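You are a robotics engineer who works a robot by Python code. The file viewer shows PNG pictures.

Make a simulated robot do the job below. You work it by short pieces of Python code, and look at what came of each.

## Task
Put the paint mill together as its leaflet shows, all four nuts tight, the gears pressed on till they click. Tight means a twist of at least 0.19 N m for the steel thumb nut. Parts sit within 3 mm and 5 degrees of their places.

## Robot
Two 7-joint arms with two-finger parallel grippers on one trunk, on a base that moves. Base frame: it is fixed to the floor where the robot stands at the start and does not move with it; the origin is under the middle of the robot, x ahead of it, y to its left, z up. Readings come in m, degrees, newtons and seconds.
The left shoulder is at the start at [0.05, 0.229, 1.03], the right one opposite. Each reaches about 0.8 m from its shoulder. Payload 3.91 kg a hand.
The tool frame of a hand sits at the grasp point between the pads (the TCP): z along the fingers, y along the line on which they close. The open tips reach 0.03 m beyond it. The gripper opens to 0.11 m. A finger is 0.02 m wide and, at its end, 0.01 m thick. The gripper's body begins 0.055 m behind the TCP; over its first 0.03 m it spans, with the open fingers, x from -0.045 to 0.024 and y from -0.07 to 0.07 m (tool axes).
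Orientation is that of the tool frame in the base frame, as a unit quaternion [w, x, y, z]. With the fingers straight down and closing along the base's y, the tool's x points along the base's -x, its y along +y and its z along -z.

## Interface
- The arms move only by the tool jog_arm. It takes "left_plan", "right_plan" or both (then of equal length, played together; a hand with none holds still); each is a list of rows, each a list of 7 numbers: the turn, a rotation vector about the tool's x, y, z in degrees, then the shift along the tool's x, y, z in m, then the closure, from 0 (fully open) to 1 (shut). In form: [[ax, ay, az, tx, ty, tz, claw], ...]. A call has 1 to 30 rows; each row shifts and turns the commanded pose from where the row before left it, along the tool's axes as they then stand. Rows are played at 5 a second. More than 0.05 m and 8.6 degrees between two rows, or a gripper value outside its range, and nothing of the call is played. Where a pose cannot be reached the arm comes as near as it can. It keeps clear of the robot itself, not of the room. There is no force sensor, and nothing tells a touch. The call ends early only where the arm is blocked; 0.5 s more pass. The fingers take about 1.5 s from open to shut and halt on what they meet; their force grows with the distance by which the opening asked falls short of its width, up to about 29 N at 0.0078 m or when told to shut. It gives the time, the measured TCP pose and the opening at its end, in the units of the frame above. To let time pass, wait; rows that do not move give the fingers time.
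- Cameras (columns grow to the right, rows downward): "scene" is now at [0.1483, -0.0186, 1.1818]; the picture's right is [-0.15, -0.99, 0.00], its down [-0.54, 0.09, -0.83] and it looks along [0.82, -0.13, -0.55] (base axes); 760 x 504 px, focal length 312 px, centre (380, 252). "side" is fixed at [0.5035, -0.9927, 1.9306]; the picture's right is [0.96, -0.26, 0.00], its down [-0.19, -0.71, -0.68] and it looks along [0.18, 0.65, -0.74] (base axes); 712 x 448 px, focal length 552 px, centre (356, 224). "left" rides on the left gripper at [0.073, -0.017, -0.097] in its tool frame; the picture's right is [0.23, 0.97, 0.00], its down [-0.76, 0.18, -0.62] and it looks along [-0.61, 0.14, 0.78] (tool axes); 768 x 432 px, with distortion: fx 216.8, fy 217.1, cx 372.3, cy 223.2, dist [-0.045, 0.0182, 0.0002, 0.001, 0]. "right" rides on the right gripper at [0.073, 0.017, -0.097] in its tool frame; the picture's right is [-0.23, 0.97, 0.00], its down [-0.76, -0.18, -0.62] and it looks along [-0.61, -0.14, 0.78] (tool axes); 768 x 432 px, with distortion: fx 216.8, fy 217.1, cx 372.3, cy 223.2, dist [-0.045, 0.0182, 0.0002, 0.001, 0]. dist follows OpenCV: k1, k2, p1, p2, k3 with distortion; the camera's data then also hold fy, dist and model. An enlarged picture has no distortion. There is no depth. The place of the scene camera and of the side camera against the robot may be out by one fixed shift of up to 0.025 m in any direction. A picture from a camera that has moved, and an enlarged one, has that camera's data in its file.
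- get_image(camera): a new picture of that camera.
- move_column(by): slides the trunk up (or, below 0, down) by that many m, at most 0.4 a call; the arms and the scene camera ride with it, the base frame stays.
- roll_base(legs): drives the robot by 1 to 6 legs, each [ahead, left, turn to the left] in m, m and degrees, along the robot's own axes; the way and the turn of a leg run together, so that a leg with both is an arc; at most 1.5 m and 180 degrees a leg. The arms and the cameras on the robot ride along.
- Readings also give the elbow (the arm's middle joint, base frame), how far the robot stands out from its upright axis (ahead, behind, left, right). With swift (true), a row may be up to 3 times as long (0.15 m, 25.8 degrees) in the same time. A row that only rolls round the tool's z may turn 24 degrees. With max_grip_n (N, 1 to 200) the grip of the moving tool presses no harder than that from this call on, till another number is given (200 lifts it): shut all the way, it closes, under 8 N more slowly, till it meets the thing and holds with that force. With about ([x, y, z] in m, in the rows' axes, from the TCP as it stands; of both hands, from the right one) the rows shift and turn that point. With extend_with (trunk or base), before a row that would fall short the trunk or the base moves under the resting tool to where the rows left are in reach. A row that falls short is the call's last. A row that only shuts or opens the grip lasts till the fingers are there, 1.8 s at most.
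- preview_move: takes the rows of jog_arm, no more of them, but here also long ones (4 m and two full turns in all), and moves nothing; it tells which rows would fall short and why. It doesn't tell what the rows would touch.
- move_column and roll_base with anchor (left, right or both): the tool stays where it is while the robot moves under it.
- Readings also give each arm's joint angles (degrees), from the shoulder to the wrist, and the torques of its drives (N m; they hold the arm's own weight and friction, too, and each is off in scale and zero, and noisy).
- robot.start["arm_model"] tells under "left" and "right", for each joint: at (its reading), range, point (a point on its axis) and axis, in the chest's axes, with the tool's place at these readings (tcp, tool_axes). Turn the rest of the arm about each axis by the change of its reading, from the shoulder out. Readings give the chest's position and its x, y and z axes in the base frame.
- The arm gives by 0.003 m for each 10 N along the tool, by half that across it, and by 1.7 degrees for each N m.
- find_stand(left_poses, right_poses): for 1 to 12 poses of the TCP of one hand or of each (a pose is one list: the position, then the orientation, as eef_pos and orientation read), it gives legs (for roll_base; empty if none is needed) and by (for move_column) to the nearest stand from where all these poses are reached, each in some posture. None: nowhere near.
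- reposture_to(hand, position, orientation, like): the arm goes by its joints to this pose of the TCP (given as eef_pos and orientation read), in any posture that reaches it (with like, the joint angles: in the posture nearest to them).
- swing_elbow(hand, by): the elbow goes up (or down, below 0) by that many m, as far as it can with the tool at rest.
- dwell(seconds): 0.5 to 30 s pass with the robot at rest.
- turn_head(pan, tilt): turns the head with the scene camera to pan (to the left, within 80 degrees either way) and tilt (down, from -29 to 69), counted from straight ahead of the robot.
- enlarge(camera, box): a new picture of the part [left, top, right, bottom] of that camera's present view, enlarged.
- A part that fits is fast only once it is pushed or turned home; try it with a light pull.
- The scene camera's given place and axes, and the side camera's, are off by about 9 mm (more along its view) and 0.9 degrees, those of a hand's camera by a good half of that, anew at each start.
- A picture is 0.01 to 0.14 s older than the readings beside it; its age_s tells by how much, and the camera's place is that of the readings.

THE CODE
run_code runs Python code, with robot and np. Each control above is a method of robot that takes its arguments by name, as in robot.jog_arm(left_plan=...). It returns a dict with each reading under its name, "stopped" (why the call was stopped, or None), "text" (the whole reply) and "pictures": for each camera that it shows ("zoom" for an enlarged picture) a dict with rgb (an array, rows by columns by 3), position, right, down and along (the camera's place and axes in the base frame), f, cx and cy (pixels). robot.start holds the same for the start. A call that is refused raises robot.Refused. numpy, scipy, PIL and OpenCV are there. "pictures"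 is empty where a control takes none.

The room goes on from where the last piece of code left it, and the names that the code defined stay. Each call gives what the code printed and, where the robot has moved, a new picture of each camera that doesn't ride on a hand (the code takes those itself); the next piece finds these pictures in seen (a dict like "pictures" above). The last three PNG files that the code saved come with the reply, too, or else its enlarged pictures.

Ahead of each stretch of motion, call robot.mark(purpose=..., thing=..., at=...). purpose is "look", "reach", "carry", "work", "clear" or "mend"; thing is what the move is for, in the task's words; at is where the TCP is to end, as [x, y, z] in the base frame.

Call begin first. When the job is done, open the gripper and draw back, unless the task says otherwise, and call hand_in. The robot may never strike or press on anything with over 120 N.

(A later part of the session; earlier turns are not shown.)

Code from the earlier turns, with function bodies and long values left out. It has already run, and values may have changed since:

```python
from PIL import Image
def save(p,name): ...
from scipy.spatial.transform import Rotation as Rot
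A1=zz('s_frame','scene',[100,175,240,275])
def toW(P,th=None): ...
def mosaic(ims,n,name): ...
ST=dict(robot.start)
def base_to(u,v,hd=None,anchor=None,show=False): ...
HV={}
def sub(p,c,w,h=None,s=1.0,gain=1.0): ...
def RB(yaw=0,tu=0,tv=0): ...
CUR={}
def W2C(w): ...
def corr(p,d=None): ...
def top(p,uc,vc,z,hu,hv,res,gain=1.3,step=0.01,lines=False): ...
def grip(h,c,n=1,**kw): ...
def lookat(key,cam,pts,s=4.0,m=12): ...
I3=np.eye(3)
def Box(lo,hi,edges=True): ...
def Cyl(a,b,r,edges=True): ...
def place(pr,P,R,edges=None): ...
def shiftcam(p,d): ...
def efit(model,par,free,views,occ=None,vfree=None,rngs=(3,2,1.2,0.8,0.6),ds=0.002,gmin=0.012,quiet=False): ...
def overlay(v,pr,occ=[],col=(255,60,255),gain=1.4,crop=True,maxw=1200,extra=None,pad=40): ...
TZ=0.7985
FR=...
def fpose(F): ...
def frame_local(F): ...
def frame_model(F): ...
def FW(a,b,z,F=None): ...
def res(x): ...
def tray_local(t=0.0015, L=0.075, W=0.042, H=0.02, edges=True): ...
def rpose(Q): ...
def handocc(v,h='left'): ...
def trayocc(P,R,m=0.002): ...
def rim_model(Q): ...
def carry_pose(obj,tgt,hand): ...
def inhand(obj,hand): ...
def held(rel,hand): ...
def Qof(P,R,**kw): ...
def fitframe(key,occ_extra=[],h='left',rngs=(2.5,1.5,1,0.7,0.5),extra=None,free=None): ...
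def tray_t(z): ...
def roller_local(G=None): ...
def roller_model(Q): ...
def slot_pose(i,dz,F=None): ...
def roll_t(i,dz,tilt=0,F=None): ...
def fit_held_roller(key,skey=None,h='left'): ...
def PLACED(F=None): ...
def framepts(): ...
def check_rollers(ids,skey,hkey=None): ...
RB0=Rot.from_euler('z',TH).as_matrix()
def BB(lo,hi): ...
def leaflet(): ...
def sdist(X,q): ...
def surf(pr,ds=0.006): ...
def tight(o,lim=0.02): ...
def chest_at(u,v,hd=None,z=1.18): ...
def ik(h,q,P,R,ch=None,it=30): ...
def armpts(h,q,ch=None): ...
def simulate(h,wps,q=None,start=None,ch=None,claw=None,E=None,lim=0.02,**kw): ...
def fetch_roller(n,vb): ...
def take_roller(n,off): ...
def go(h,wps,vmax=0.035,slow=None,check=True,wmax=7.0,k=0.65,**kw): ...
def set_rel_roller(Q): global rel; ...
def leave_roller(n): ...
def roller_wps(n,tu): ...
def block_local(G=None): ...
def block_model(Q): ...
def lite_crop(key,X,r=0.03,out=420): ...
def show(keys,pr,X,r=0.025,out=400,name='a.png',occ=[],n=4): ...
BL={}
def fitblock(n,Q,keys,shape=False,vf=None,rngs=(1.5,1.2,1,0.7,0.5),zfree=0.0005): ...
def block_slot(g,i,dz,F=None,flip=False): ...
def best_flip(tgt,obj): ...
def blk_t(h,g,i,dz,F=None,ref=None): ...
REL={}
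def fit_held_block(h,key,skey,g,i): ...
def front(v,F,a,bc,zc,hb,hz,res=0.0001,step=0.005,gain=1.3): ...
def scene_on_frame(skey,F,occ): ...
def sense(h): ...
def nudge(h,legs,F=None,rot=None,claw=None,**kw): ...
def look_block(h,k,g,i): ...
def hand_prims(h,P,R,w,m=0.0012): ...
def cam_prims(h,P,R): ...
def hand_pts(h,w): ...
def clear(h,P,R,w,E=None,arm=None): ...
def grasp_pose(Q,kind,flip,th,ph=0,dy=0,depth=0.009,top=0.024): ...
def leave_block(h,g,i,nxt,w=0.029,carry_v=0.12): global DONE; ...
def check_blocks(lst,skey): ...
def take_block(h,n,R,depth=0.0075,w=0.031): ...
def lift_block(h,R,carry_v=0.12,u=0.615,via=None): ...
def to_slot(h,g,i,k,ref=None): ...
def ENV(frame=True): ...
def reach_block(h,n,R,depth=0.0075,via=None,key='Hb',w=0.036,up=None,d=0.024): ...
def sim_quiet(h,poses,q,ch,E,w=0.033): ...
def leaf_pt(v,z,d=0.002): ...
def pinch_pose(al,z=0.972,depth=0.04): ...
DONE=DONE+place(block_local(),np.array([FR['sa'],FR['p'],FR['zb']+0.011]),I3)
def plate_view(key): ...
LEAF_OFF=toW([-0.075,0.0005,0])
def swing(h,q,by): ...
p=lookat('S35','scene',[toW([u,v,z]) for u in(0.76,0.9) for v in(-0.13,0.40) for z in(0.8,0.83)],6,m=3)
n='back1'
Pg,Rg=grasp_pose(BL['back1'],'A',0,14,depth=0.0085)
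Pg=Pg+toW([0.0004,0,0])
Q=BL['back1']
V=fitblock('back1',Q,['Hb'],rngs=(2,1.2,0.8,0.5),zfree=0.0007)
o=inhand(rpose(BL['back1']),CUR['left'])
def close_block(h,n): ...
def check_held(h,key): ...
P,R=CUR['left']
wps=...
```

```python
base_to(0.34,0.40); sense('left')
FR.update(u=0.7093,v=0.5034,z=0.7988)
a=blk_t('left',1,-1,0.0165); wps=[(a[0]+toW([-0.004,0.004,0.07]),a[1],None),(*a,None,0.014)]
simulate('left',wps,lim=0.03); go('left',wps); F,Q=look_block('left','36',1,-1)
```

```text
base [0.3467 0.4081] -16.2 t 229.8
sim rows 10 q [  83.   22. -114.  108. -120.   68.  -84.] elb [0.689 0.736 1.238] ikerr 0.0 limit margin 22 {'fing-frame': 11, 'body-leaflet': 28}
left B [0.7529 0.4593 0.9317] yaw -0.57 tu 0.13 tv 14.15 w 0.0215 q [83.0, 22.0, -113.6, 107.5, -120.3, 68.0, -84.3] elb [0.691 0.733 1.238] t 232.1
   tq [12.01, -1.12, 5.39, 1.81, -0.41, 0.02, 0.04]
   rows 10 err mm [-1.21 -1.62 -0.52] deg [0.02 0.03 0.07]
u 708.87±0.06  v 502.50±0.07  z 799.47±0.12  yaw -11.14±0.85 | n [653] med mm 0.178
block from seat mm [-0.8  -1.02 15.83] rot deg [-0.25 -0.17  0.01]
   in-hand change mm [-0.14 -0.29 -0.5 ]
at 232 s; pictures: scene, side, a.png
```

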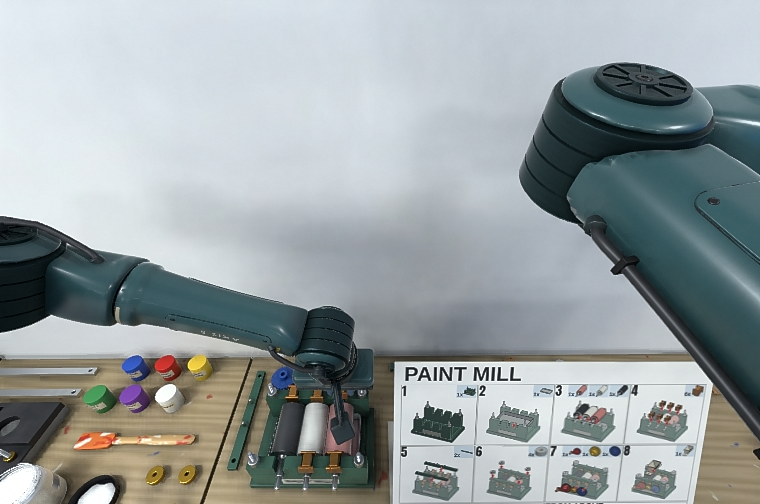

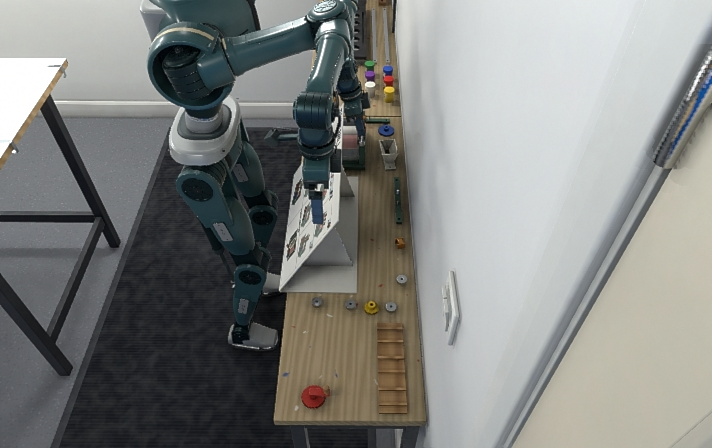

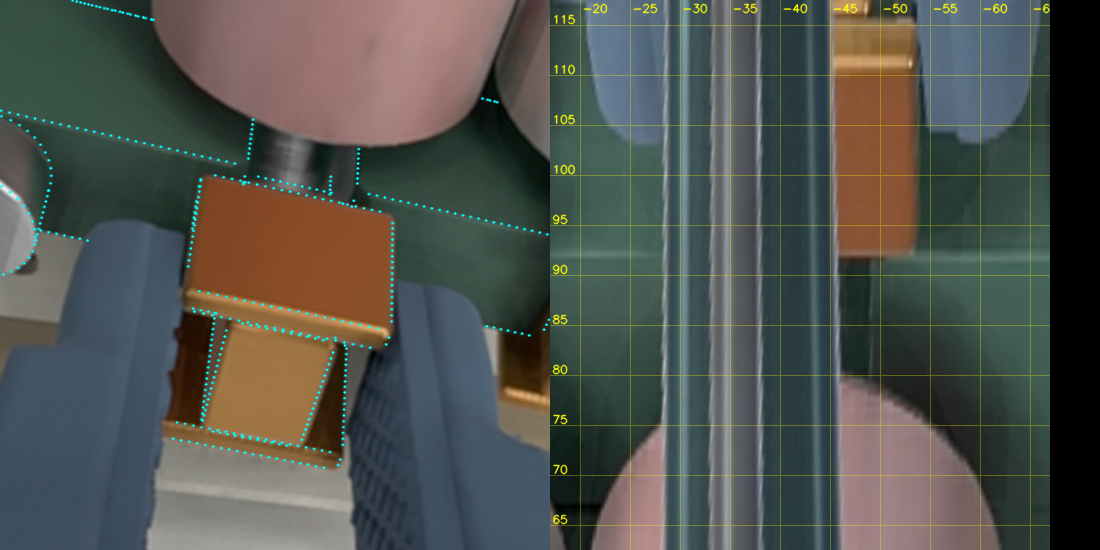

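```python
nudge('left',[((0.0007,0.0008,-0.0025),2),((0,0,-0.0135),5)])
F,Q=look_block('left','37',1,-1)
```

```text
left B [0.7544 0.4601 0.9174] yaw -0.61 tu 0.07 tv 14.02 w 0.0215 q [81.5, 21.6, -114.4, 105.7, -121.6, 66.8, -84.6] elb [0.69  0.733 1.226] t 233.7
   tq [11.07, -0.96, 4.79, 0.3, -0.72, -0.14, 0.03]
   asked [  0.7   0.8 -16. ] joints say [  2.05   1.3  -14.  ]
u 708.96±0.07  v 503.11±0.07  z 799.45±0.12  yaw -11.15±0.89 | n [596] med mm 0.175
block from seat mm [ 0.54 -0.69  1.5 ] rot deg [-0.24  0.03 -0.03]
   in-hand change mm [-0.1  -0.3  -0.44]
at 234 s; pictures: scene, side, a.png
```

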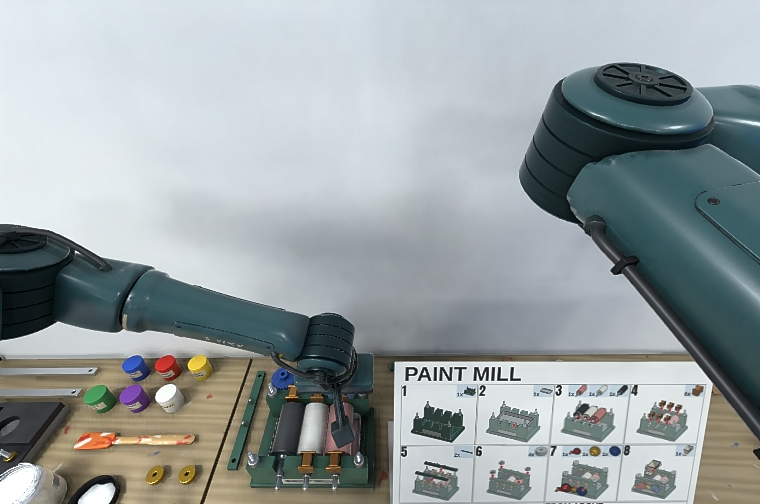

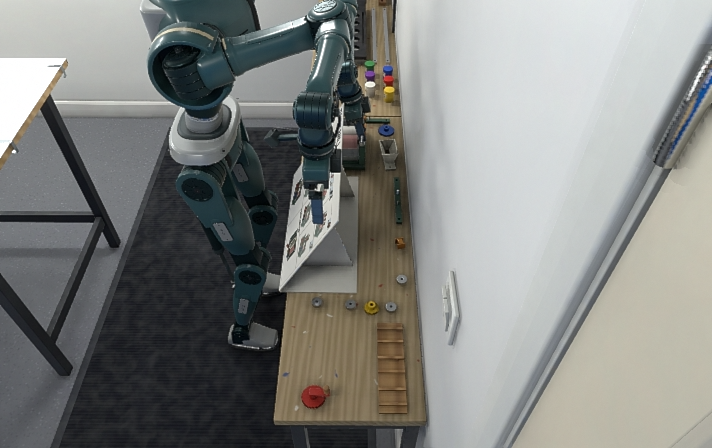

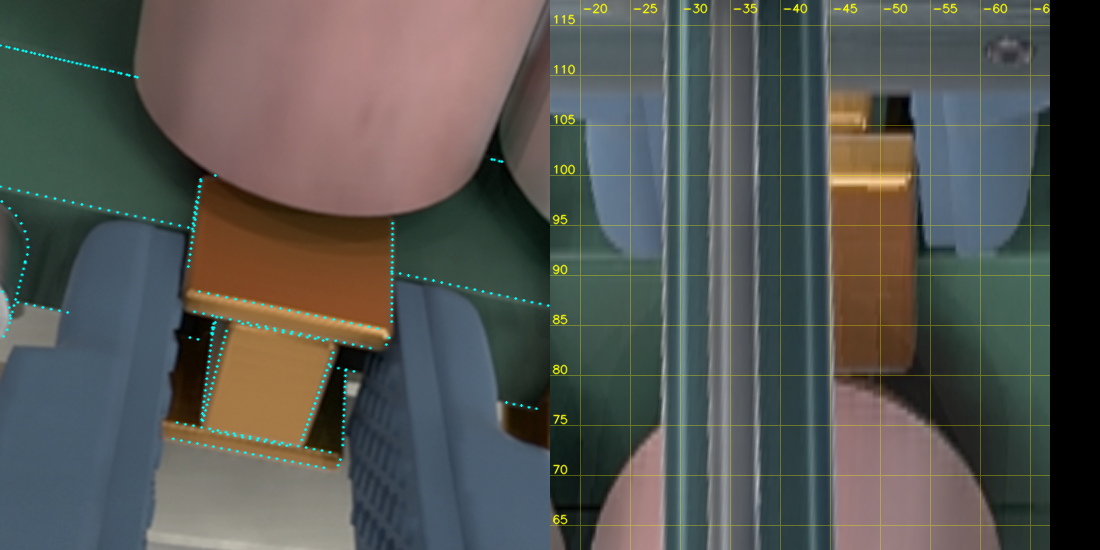

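```python
robot.mark(purpose='clear',thing='bearing block',at=(CUR['left'][0]+[0,0,0.1]).tolist())
DONE=DONE+place(block_local(),np.array([FR['sa'],-FR['p'],FR['zb']+0.011]),I3)
grip('left',W2C(0.028))
P,R=CUR['left']; Pg,Rg=grasp_pose(BL['back2'],'B',1,13,depth=0.007)
wps=[(P+[0,0,0.025],R,None,0.015),(P+toW([0,0.015,0.11]),R,W2C(0.034)),(toW([0.75,0.51,1.135]),Rg,None)]
simulate('left',wps); go('left',wps)
lookat('S38','scene',framepts(),6,m=2); check_blocks([(1,-1),(1,1)],'S38')
robot.mark(purpose='reach',thing='bearing block',at=Pg.tolist())
base_to(0.38,0.015); sense('left')
fitblock('back2',BL['back2'],['S35','side'],rngs=(3,2,1.2,0.8)); Pg,Rg=grasp_pose(BL['back2'],'B',1,13,depth=0.007)
wps=[(Pg+toW([-0.018,0,0.24]),Rg,None),(Pg+toW([-0.002,0,0.12]),Rg,None),(Pg+toW([-0.002,0,0.03]),Rg,None,0.025)]
q=simulate('left',wps,lim=0.04)
```

```text
left B [0.7541 0.4592 0.9179] yaw -0.66 tu 0.10 tv 14.02 w 0.0276 q [81.5, 21.5, -114.4, 105.7, -121.6, 66.8, -84.6] elb [0.69  0.733 1.226] t 234.3
   tq [10.65, -1.03, 3.55, 1.54, -0.24, 0.29, 0.08]
sim rows 9 q [105.  34. -99. 119. -92.  86. -80.] elb [0.657 0.794 1.347] ikerr 0.0 limit margin 25 {'fing-frame': 2}
left B [0.7505 0.5118 1.1346] yaw 14.68 tu -3.02 tv 12.83 w 0.0338 q [105.2, 34.8, -98.6, 119.5, -92.2, 85.8, -80.1] elb [0.655 0.798 1.34 ] t 236.6
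   tq [10.42, -1.44, 4.6, -1.21, -0.39, 0.04, -0.01]
   rows 9 err mm [ 0.54  1.77 -0.4 ] deg [-0.38 -0.17 -0.03]
(1, -1) from seat mm [-0.03  0.4  -0.03] rx -1.5
(1, 1) from seat mm [ 0.03 -0.09 -0.04] rx 0.0
base [0.3805 0.0186] -16.2 t 240.7
back2 [0.8624, 0.1083, 0.7984] 105.2
sim rows 11 q [  77.   22. -114.   88. -117.   62.  -85.] elb [0.716 0.339 1.207] ikerr 0.0 limit margin 28 {'body-wall': 15, 'fing-wall': 24, 'cam-leaflet': 29}
at 241 s; pictures: scene, side, a.png
```

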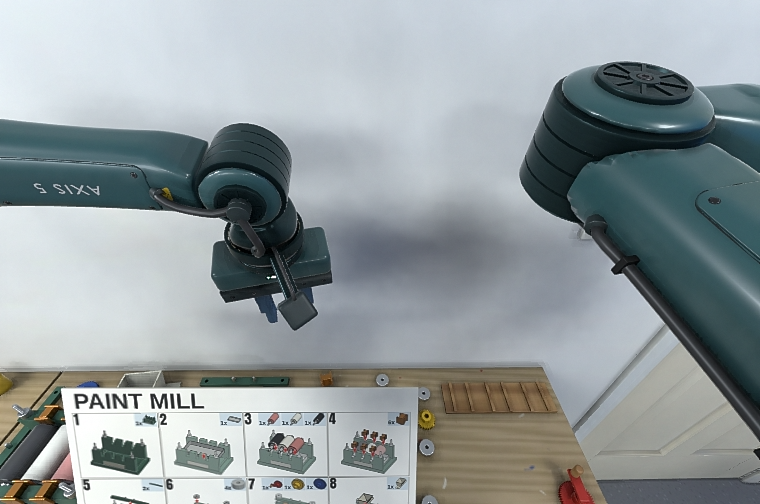

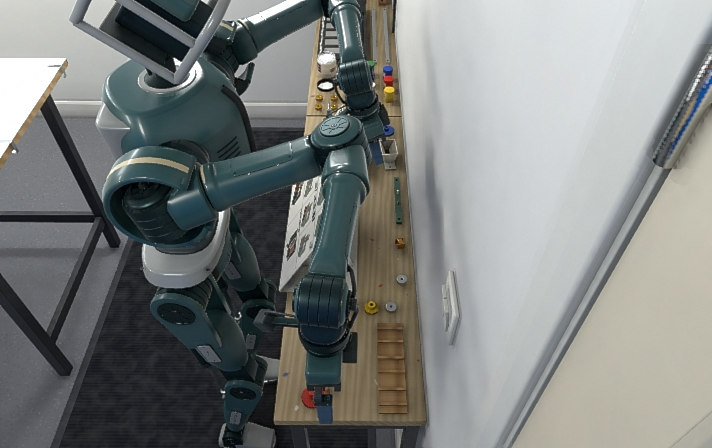

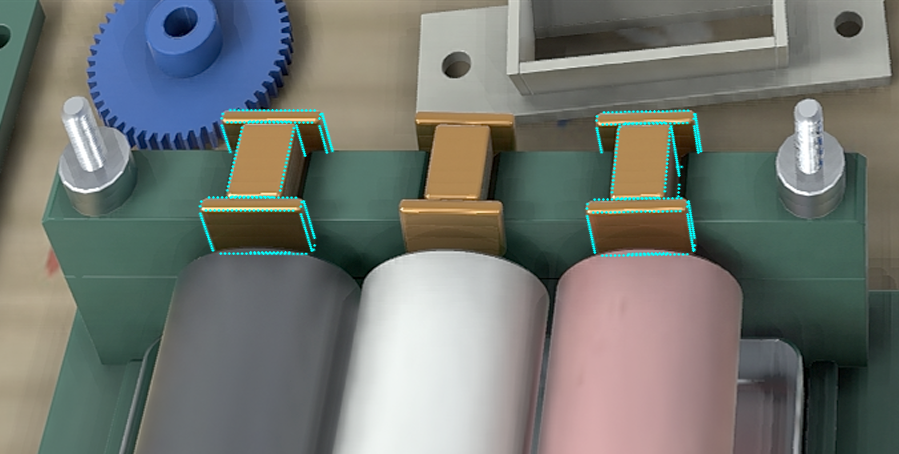

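```python
go('left',wps)
n='back2'; Q=BL[n]
lookat('Hb','left',[rpose(Q)[0]+np.array(d) for d in[(.03,.03,0),(-.03,-.03,0),(.03,-.03,.03),(-.03,.03,.03)]],6,m=4)
V=fitblock(n,Q,['Hb'],rngs=(3,2,1.2,0.8,0.5),zfree=0.001)
show(V,block_model(BL[n]),rpose(BL[n])[0]+[0,0,0.012],r=0.03,out=400,name='b.png')
```

```text
left B [0.8547 0.1079 0.8748] yaw 14.66 tu -3.20 tv 12.60 w 0.0338 q [77.4, 22.0, -113.9, 88.2, -117.1, 61.6, -85.5] elb [0.717 0.341 1.208] t 243.4
   tq [13.46, -0.74, 4.89, 1.06, -0.13, 0.08, 0.01]
   rows 11 err mm [0.87 1.34 0.2 ] deg [-0.15  0.01 -0.16]
back2 [0.8627, 0.1093, 0.7984] 105.2
at 243 s; pictures: scene, side, b.png
```

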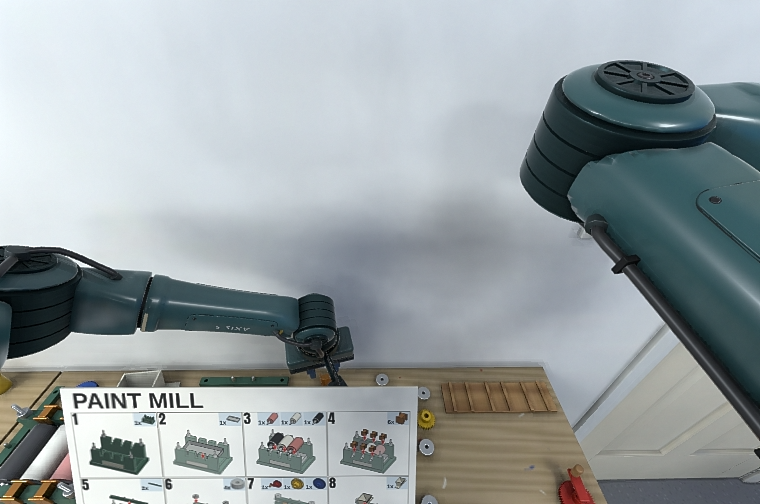

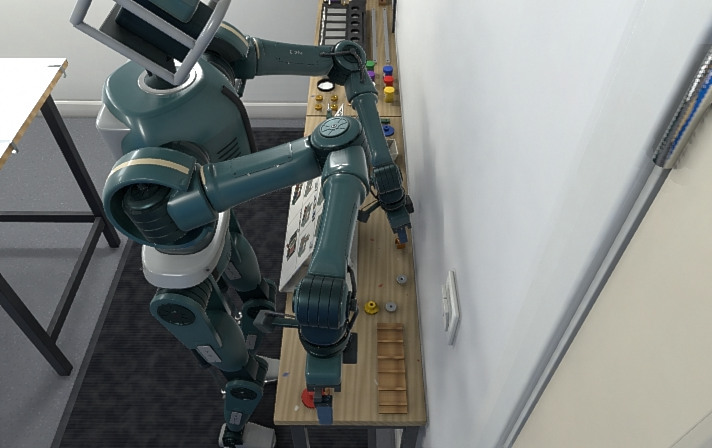

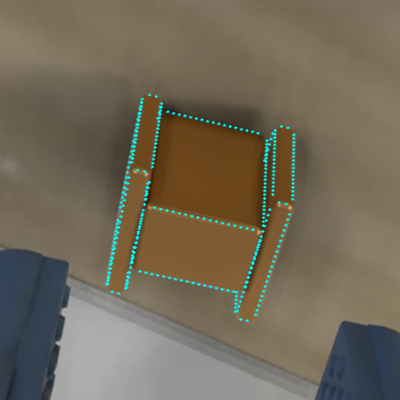

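```python
Pg,Rg=grasp_pose(BL['back2'],'B',1,13,depth=0.0065)
go('left',[(Pg,Rg,W2C(0.030))],vmax=0.01); close_block('left','back2')
robot.mark(purpose='carry',thing='bearing block',at=blk_t('left',-1,1,0,ref=RB0@np.diag([-1.,-1,1]))[0].tolist())
P,R=CUR['left']
wps=[(P+toW([-0.001,0,0.04]),R,None,0.02),(P+toW([-0.004,0,0.13]),R,None),(P+toW([-0.022,0,0.23]),R,None),(toW([0.75,0.115,1.135]),RB(yaw=40,tu=-8,tv=10),None)]
simulate('left',wps); go('left',wps)
base_to(0.31,0.45); sense('left')
FR.update(u=0.7086,v=0.5036,z=0.7992)
o=held(REL['left'],CUR['left']); ref=Rot.from_euler('z',50,degrees=True).as_matrix()@o[1]
a=blk_t('left',-1,1,0.0165,ref=ref); wps=[(a[0]+toW([0,0.004,0.06]),a[1],None),(*a,None,0.014)]
simulate('left',wps,lim=0.03)
```

```text
left B [0.8562 0.1074 0.8447] yaw 14.86 tu -3.72 tv 12.56 w 0.0301 q [74.1, 19.8, -114.9, 83.3, -118.7, 59.4, -85.7] elb [0.714 0.328 1.188] t 244.9
   tq [12.63, -0.37, 4.47, 1.19, -0.29, -0.03, 0.02]
   rows 4 err mm [-0.02 -0.11 -0.42] deg [ 0.31 -0.09  0.14]
left B [0.8562 0.1074 0.8446] yaw 14.86 tu -3.71 tv 12.56 w 0.0223 q [74.1, 19.8, -114.9, 83.3, -118.7, 59.4, -85.7] elb [0.714 0.328 1.188] t 245.7
   tq [12.91, -0.74, 4.59, 1.23, -0.22, 0.05, 0.04]
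sim rows 13 q [106.  31. -98. 122. -88.  92. -49.] elb [0.696 0.387 1.35 ] ikerr 0.0 limit margin 22 {'body-wall': 13}
left B [0.7506 0.1157 1.1346] yaw 40.04 tu -7.98 tv 9.86 w 0.0223 q [106.0, 31.7, -98.0, 122.1, -88.0, 91.2, -49.5] elb [0.697 0.387 1.349] t 248.9
   tq [10.23, -0.36, 4.87, -0.69, -0.33, 0.16, 0.01]
   rows 13 err mm [ 0.57  0.73 -0.38] deg [0.01 0.14 0.04]
base [0.3059 0.4372] -15.5 t 253.2
sim rows 13 q [  84.   23. -114.  111. -106.   81.    1.] elb [0.646 0.772 1.238] ikerr 0.0 limit margin 21 {'fing-frame': 18}
at 253 s; pictures: scene, side
```

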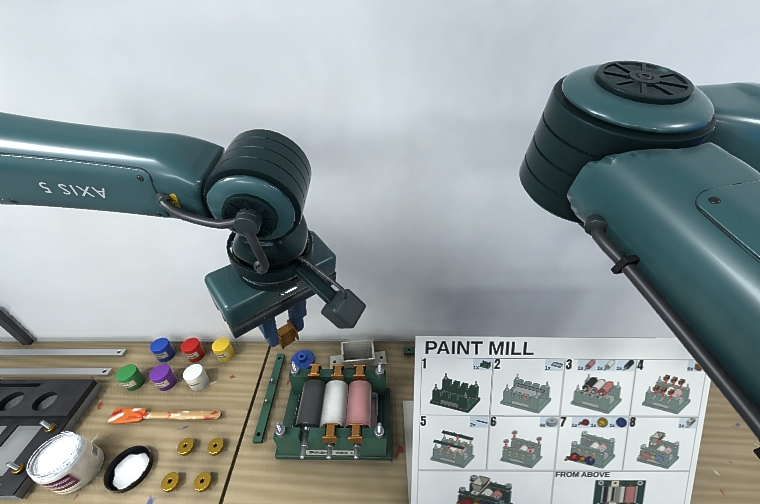

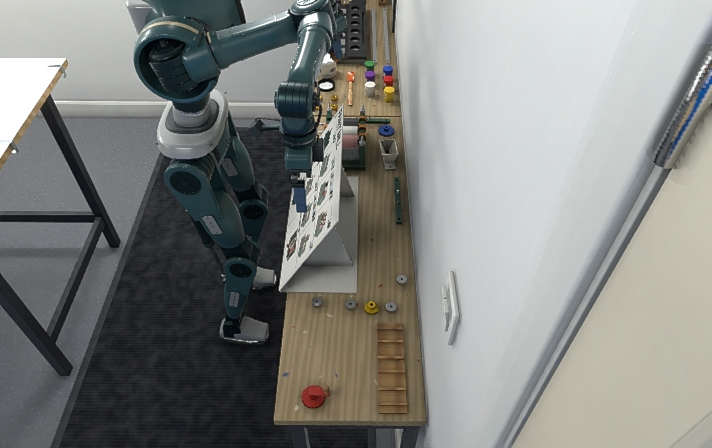

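```python
lookat('S39','scene',[toW([u,v,z]) for u in(0.62,0.9) for v in(0.39,0.69) for z in(0.8,0.9)],6,m=2)
go('left',wps); F,Q=look_block('left','40',-1,1)
```

```text
left B [0.657  0.5409 0.9331] yaw 89.41 tu -12.93 tv 0.20 w 0.0223 q [83.4, 23.7, -113.7, 110.8, -105.9, 80.9, 0.9] elb [0.645 0.774 1.238] t 256.2
   tq [11.03, -0.81, 4.47, 1.25, 0.02, 0.25, 0.05]
   rows 13 err mm [-0.03  1.44 -1.44] deg [-0.17 -0.02  0.08]
u 708.30±0.08  v 503.81±0.14  z 798.97±0.17  yaw -12.47±1.05 | n [338] med mm 0.114
block from seat mm [ 0.46  0.42 14.89] rot deg [-0.1   0.29  0.16]
   in-hand change mm [ 0.7  -0.19  0.23]
at 256 s; pictures: scene, side, a.png
```

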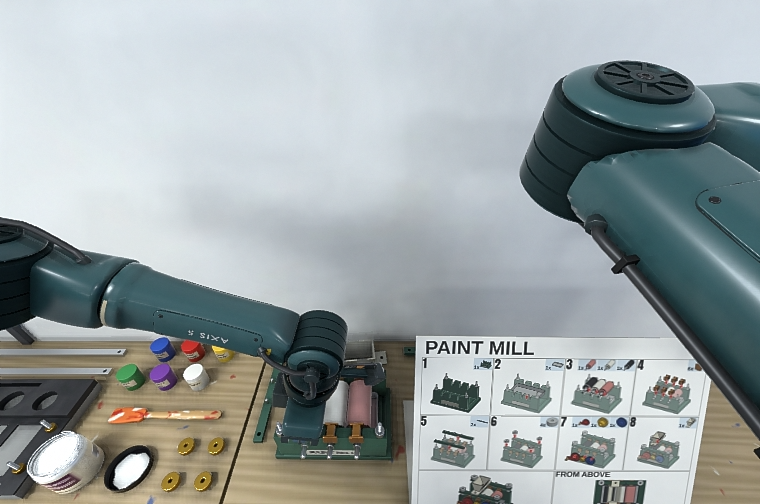

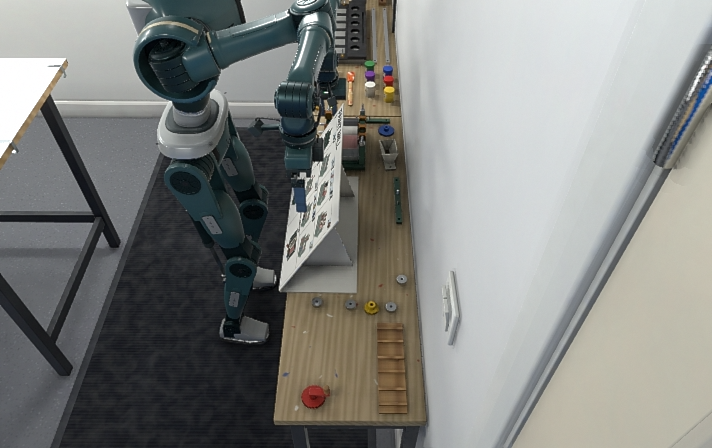

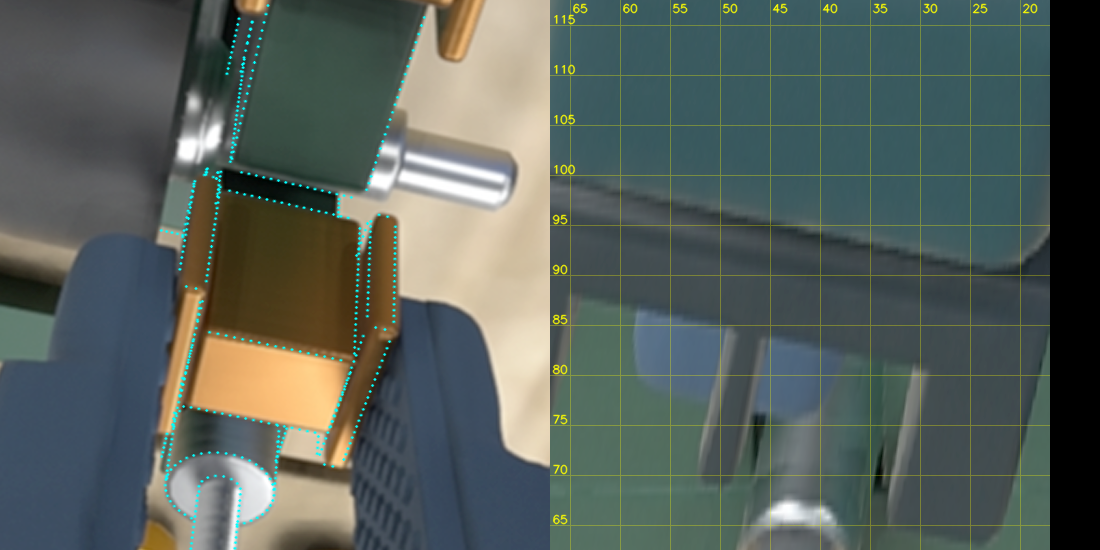

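```python
nudge('left',[((-0.0003,-0.0003,-0.002),1),((0,0,-0.013),5)])
F,Q=look_block('left','41',-1,1)
mosaic([top('S39',0.765,0.655,0.8065,0.105,0.03,0.00022,lines=True),top('sc3',0.765,0.655,0.8065,0.105,0.03,0.00022,lines=True),top('side',0.765,0.655,0.8065,0.105,0.03,0.00022,lines=True),top('L9',0.765,0.655,0.8065,0.105,0.03,0.00022,lines=True)],4,'b.png')
```

```text
left B [0.6571 0.5415 0.9201] yaw 89.47 tu -13.20 tv 0.12 w 0.0223 q [81.9, 23.1, -114.6, 109.2, -107.2, 80.0, 0.8] elb [0.645 0.772 1.226] t 257.8
   tq [10.79, -1.49, 5.08, 1.77, -0.13, -0.35, 0.12]
   asked [ -0.3  -0.3 -15. ] joints say [  0.18   0.55 -13.75]
u 708.36±0.08  v 504.09±0.13  z 799.84±0.14  yaw -11.20±1.04 | n [359] med mm 0.122
block from seat mm [0.4  0.86 1.12] rot deg [0.25 0.46 0.02]
   in-hand change mm [ 0.9  -0.11  0.07]
at 258 s; pictures: scene, side, a.png, b.png
```

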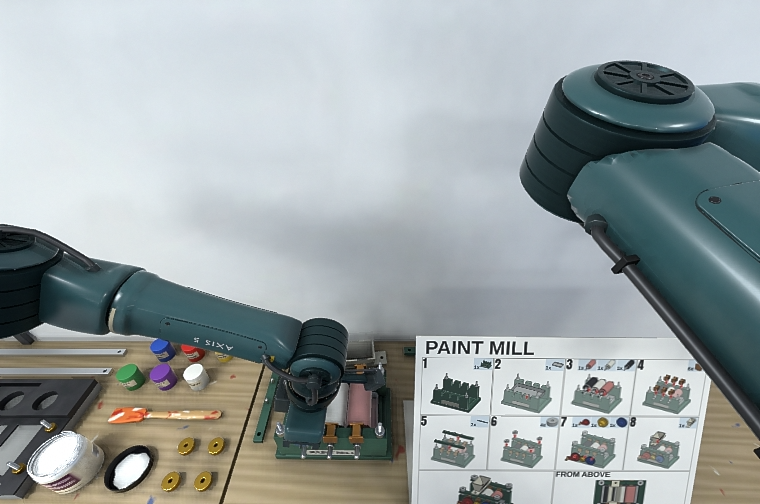

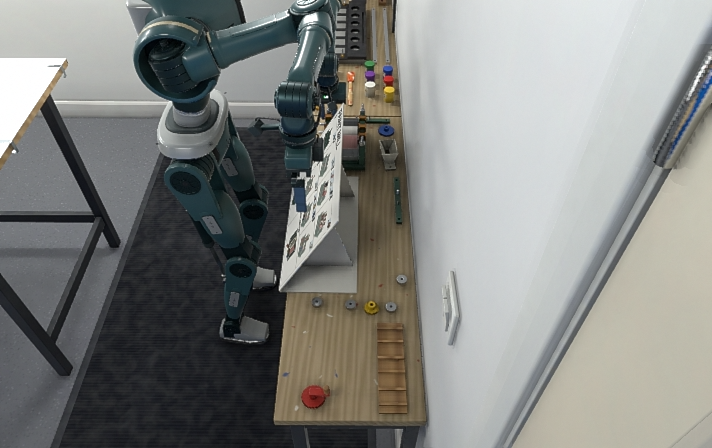

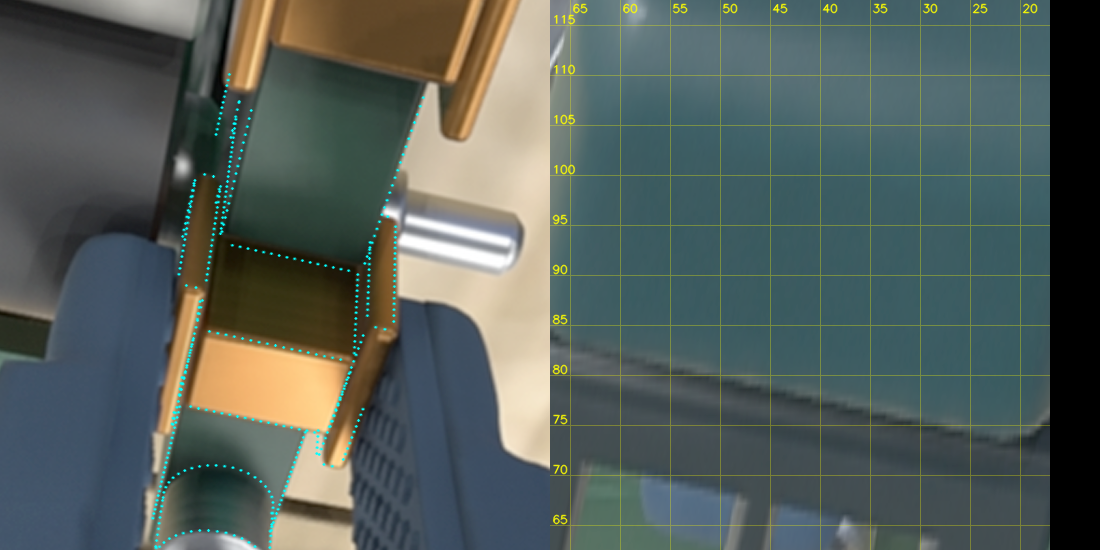

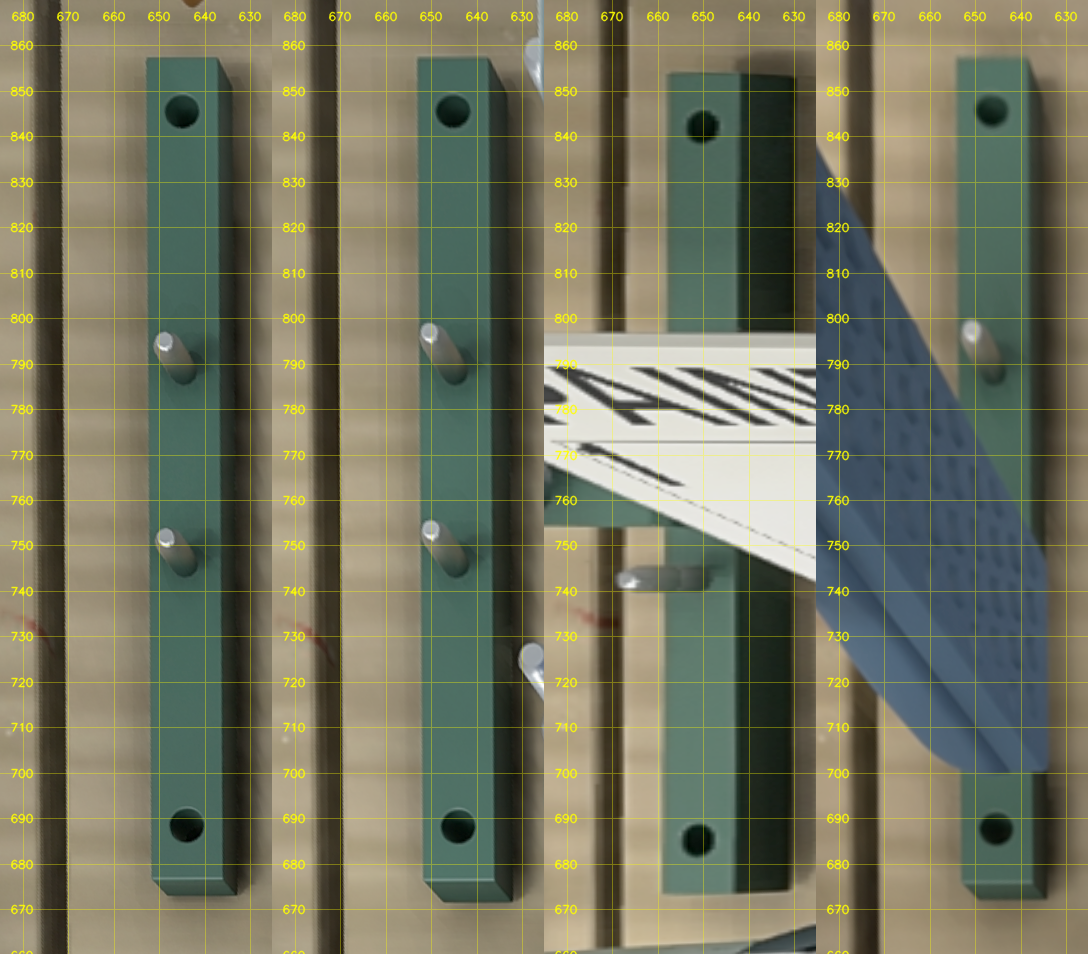

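```python
BR=dict(L=0.090,W=0.008,H=0.010,hb=0.078,rh=0.0037,pb=0.021,rp=0.003,ph=0.011)
def bar_local(G=None):
    """length along local y; origin under the middle"""
    G=G or BR; pr=[Box([-G['W'],-G['L'],0],[G['W'],G['L'],G['H']])]
    for s in(-1,1): pr+=[Cyl([0,s*G['hb'],G['H']-0.00005],[0,s*G['hb'],G['H']+0.00005],G['rh']),Cyl([0,s*G['pb'],G['H']],[0,s*G['pb'],G['H']+G['ph']],G['rp'])]
    return pr
def bar_model(Q): return place(bar_local({**BR,**Q}),*rpose(Q))
vs=[corr(HV[k]) for k in('L9','L6','S39','sc3')]
Qb,V=efit(bar_model,dict(u=0.7665,v=0.6455,z=TZ,yaw=np.radians(90.3),**BR),dict(u=.002,v=.002,yaw=.02,z=.0003,L=.0005,W=.0005,H=.002,hb=.0005,rh=.0005,pb=.0005,rp=.0005,ph=.002),vs,[(handocc(v) if v['cam']=='left' else [])+frame_model(FR) for v in vs],{i:(0.0005,0.001) for i in(1,2,3)},rngs=(2,1.5,1,0.7,0.5),ds=0.0015)
BAR={2:{k:Qb[k] for k in('u','v','z','yaw')}}; BR.update({k:Qb[k] for k in BR})
robot.mark(purpose='clear',thing='bearing block',at=(CUR['left'][0]+[0,0,0.06]).tolist())
DONE=DONE+place(block_local(),np.array([-FR['sa'],FR['p'],FR['zb']+0.011]),I3)
grip('left',W2C(0.029))
P,R=CUR['left']; Q=BAR[2]; Rg=RB(yaw=np.degrees(Q['yaw'])-90); Pg=toW([Q['u'],Q['v']+0.008,TZ+0.0325])
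robot.mark(purpose='reach',thing='bar',at=Pg.tolist())
wps=[(P+[0,0,0.025],R,None,0.015),(P+toW([0.02,0.03,0.065]),RB(yaw=70,tu=-8),W2C(0.04)),(Pg+toW([0,0,0.10]),Rg,W2C(0.044)),(Pg+[0,0,0.03],Rg,None,0.02)]
simulate('left',wps); go('left',wps)
def barpts(Q,m=0.01): P,R=rpose(Q); return [P+R@np.array([x,y,z]) for x in(-.008-m,.008+m) for y in(-.09-m,.09+m) for z in(0,.025)]
lookat('Hb','left',barpts(Q),3.5); v=corr(HV['Hb'])
Q,_=efit(bar_model,Q,dict(u=.002,v=.002,yaw=.02,z=.001),[v],[handocc(v)],rngs=(2,1.5,1,0.7,0.5),ds=0.0015); BAR[2]=Q
overlay(v,bar_model(Q),handocc(v),maxw=800).save('b.png')
lookat('S42','scene',framepts(),6,m=2); check_blocks([(-1,1),(-1,0),(-1,-1),(1,1),(1,0),(1,-1)],'S42')
```

```text
u 767.31±0.28  v 646.23±0.15  yaw 1577.21±0.55  z 798.72±0.29  L 90.79±0.14  W 7.87±0.03  H 6.56±0.21  hb 78.82±0.12  rh 3.50±0.06  pb 21.10±0.13  rp 2.92±0.08  ph 13.47±0.31 | n [315, 341, 556, 552] med mm 0.073
  view 1 [ 0.   -0.01  0.01] [ 1.11  0.59 -0.19]
  view 2 [ 0.01 -0.    0.  ] [-0.64  0.97  0.55]
  view 3 [ 0.01  0.01 -0.  ] [-0.33  0.98 -0.01]
left B [0.6571 0.5395 0.9195] yaw 89.44 tu -13.18 tv 0.19 w 0.0295 q [81.8, 22.9, -114.6, 109.1, -107.2, 80.0, 0.9] elb [0.646 0.77  1.226] t 258.4
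   tq [10.86, -0.55, 4.41, 1.79, 0.03, 0.17, -0.03]
sim rows 20 q [  79.   38. -117.   87.  -99.   56. -126.] elb [0.605 0.843 1.219] ikerr 0.0 limit margin 28 {'fing-frame': 3, 'body-frame': 15}
left B [0.7648 0.6553 0.8595] yaw 0.28 tu 0.33 tv -0.00 w 0.0447 q [79.1, 38.4, -117.1, 87.6, -98.4, 55.9, -125.9] elb [0.602 0.845 1.217] t 262.7
   tq [12.12, -0.73, 4.61, 0.9, -0.06, 0.03, 0.1]
   rows 20 err mm [-2.5   1.07 -1.51] deg [-0.32  0.09 -0.09]
u 767.46±0.35  v 646.33±0.11  yaw 1572.38±1.95  z 799.20±0.59 | n [180] med mm 0.222
(-1, 1) from seat mm [ 0.01 -0.35 -0.42] rx 0.3
(-1, 0) from seat mm [-0.08 -0.15 -0.85] rx 1.1
(-1, -1) from seat mm [-0.07 -0.05 -0.65] rx -2.3
(1, 1) from seat mm [-0.01 -0.15 -0.16] rx 0.0
(1, 0) from seat mm [-0.05 -0.21 -0.6 ] rx 1.1
(1, -1) from seat mm [-0.05  0.2  -0.15] rx -1.9
at 263 s; pictures: scene, side, b.png, a.png
```

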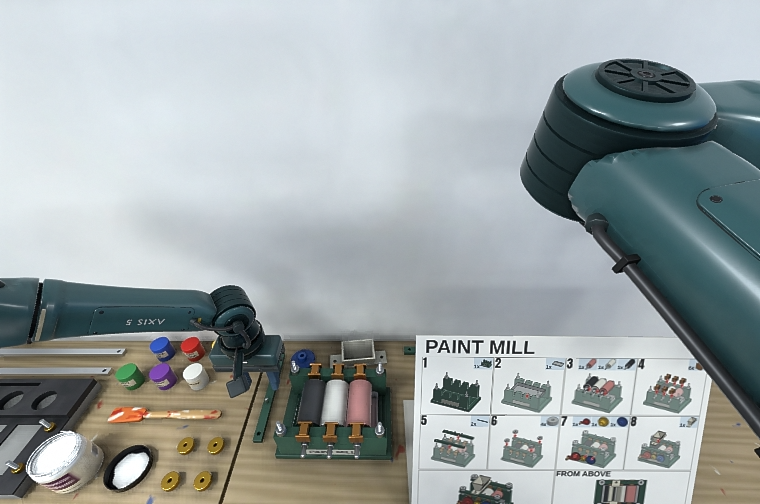

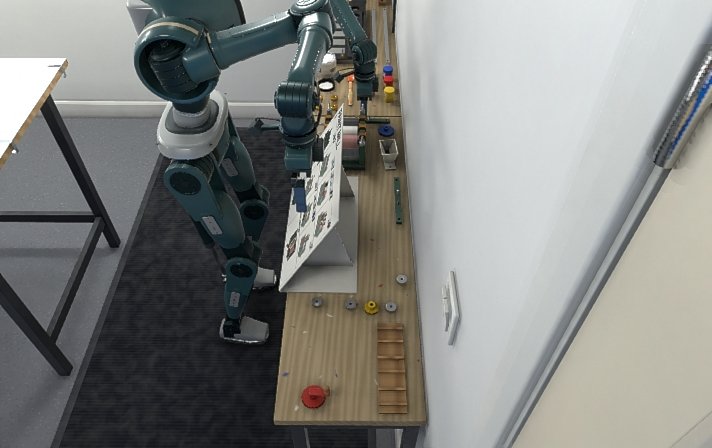

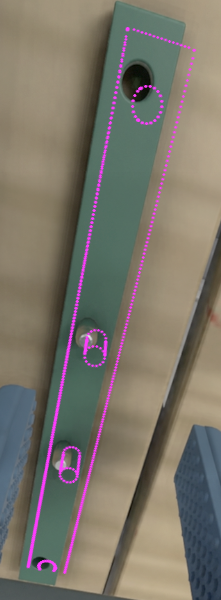

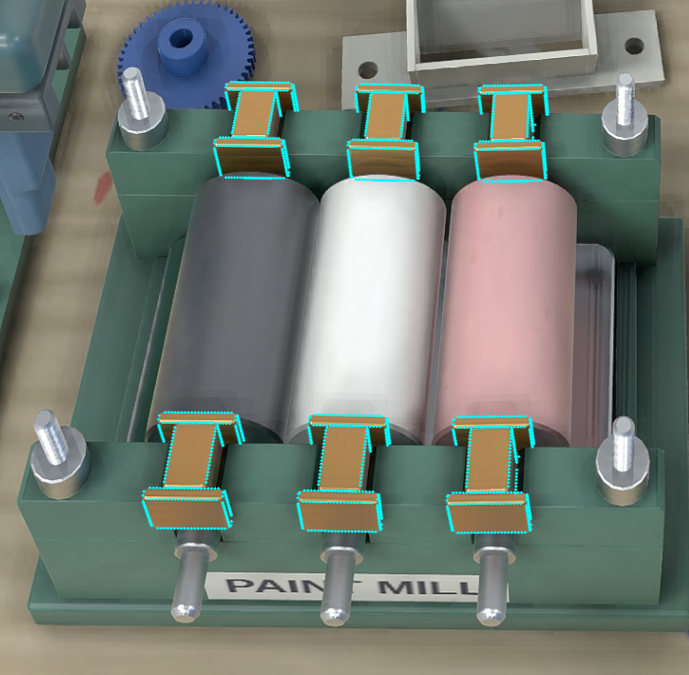

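```python
BR.update(L=0.090,hb=0.078,pb=0.021,W=0.008,H=0.010,rh=0.0036,rp=0.003,ph=0.011)
v=corr(HV['Hb']); Q0=dict(u=0.764,v=0.644,z=TZ,yaw=np.radians(90.35))
Q,_=efit(bar_model,Q0,dict(u=.004,v=.004,yaw=.02,z=.002),[v],[handocc(v)],rngs=(4,3,2,1.5,1,0.7,0.5),ds=0.0015)
vs=[v]+[corr(HV[k]) for k in('L9','L6','S39','sc3','side')]
Qb,V=efit(bar_model,{**Q,**BR},dict(u=.002,v=.002,yaw=.02,z=.001,L=.0005,W=.0005,H=.001,rh=.0005,rp=.0005,ph=.002),vs,[(handocc(v) if v['cam']=='left' else [])+frame_model(FR)+(place(leaflet(),-LEAF_OFF,I3) if v['cam']=='side' else []) for v in vs],{i:(0.0005,0.001) for i in(1,2,3,4,5)},rngs=(2,1.5,1,0.7,0.5),ds=0.0015)
mosaic([overlay(a,bar_model(Qb),maxw=900) for a in(V[0],V[1],V[3])],3,'b.png')
```

```text
u 763.34±0.12  v 643.01±0.05  yaw 1574.02±1.00  z 799.00±0.30 | n [391] med mm 0.09
u 763.43±0.14  v 642.97±0.05  yaw 1576.38±0.51  z 798.07±0.44  L 89.78±0.10  W 7.79±0.03  H 13.66±0.16  rh 3.38±0.05  rp 2.93±0.06  ph 9.57±0.31 | n [352, 379, 327, 553, 516, 405] med mm 0.113
  view 1 [-0.   -0.   -0.01] [ 0.06 -0.9   0.33]
  view 2 [-0. -0.  0.] [-0.28 -0.66 -0.01]
  view 3 [ 0.01  0.01 -0.01] [-0.91  0.21  0.37]
  view 4 [ 0.01  0.   -0.02] [-0.2   0.53  0.49]
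  view 5 [-0.01 -0.01  0.02] [-0.22 -0.04 -0.39]
at 263 s; pictures: b.png
```

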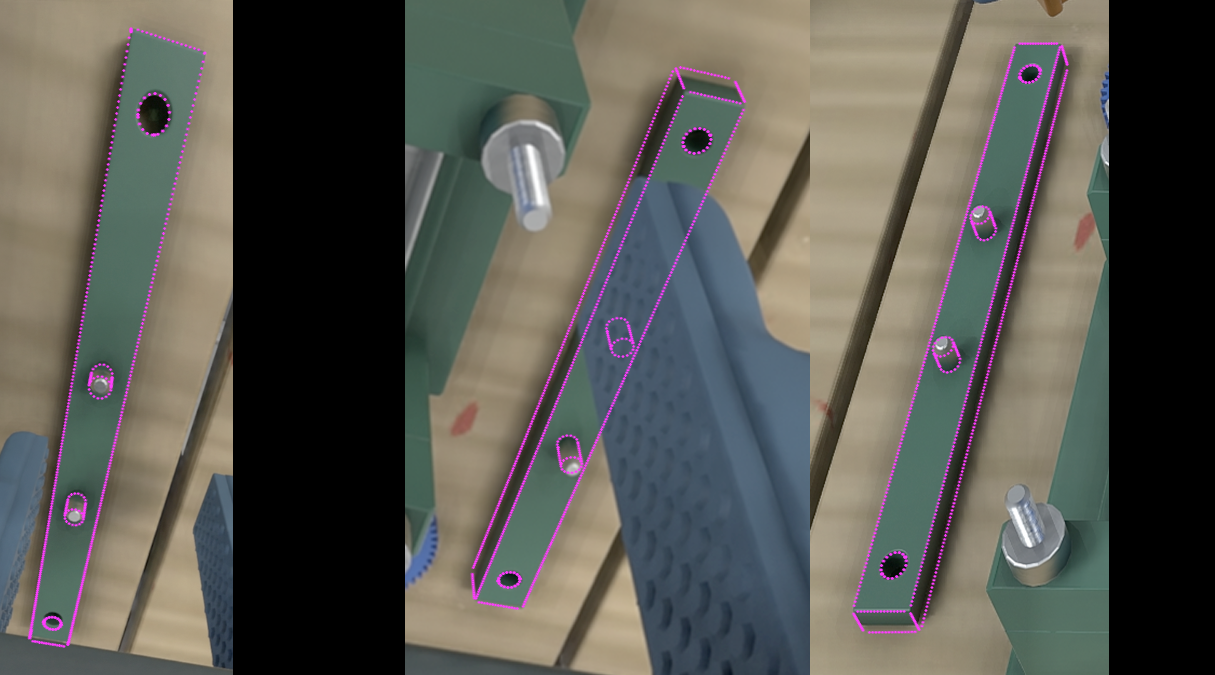

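```python
P_,R_=rpose(Qb)
ims=[]
for k,X in(('sc3',P_+R_@np.array([0,0.085,0.007])),('L9',P_+R_@np.array([0,0.085,0.007])),('L5',P_+R_@np.array([0,0.085,0.007])),('side',P_+R_@np.array([0,-0.07,0.007]))):
    ims.append(Image.fromarray(lite_crop(k,X,0.022,400)['rgb']))
for k,X in(('side',toW([0.864,0.20,0.805])),('S35',toW([0.864,0.20,0.805])),('L34',toW([0.864,0.20,0.805])),('L7',toW([0.864,0.33,0.805]))):
    ims.append(Image.fromarray(lite_crop(k,X,0.025,400)['rgb']))
mosaic(ims,4,'a.png')
q=corr(dict(A1,cam='scene')); mosaic([Image.fromarray(sub(q,(180,335),110,80,5,1.3)['rgb'])],1,'b.png')
```

```text
at 263 s; pictures: a.png, b.png
```

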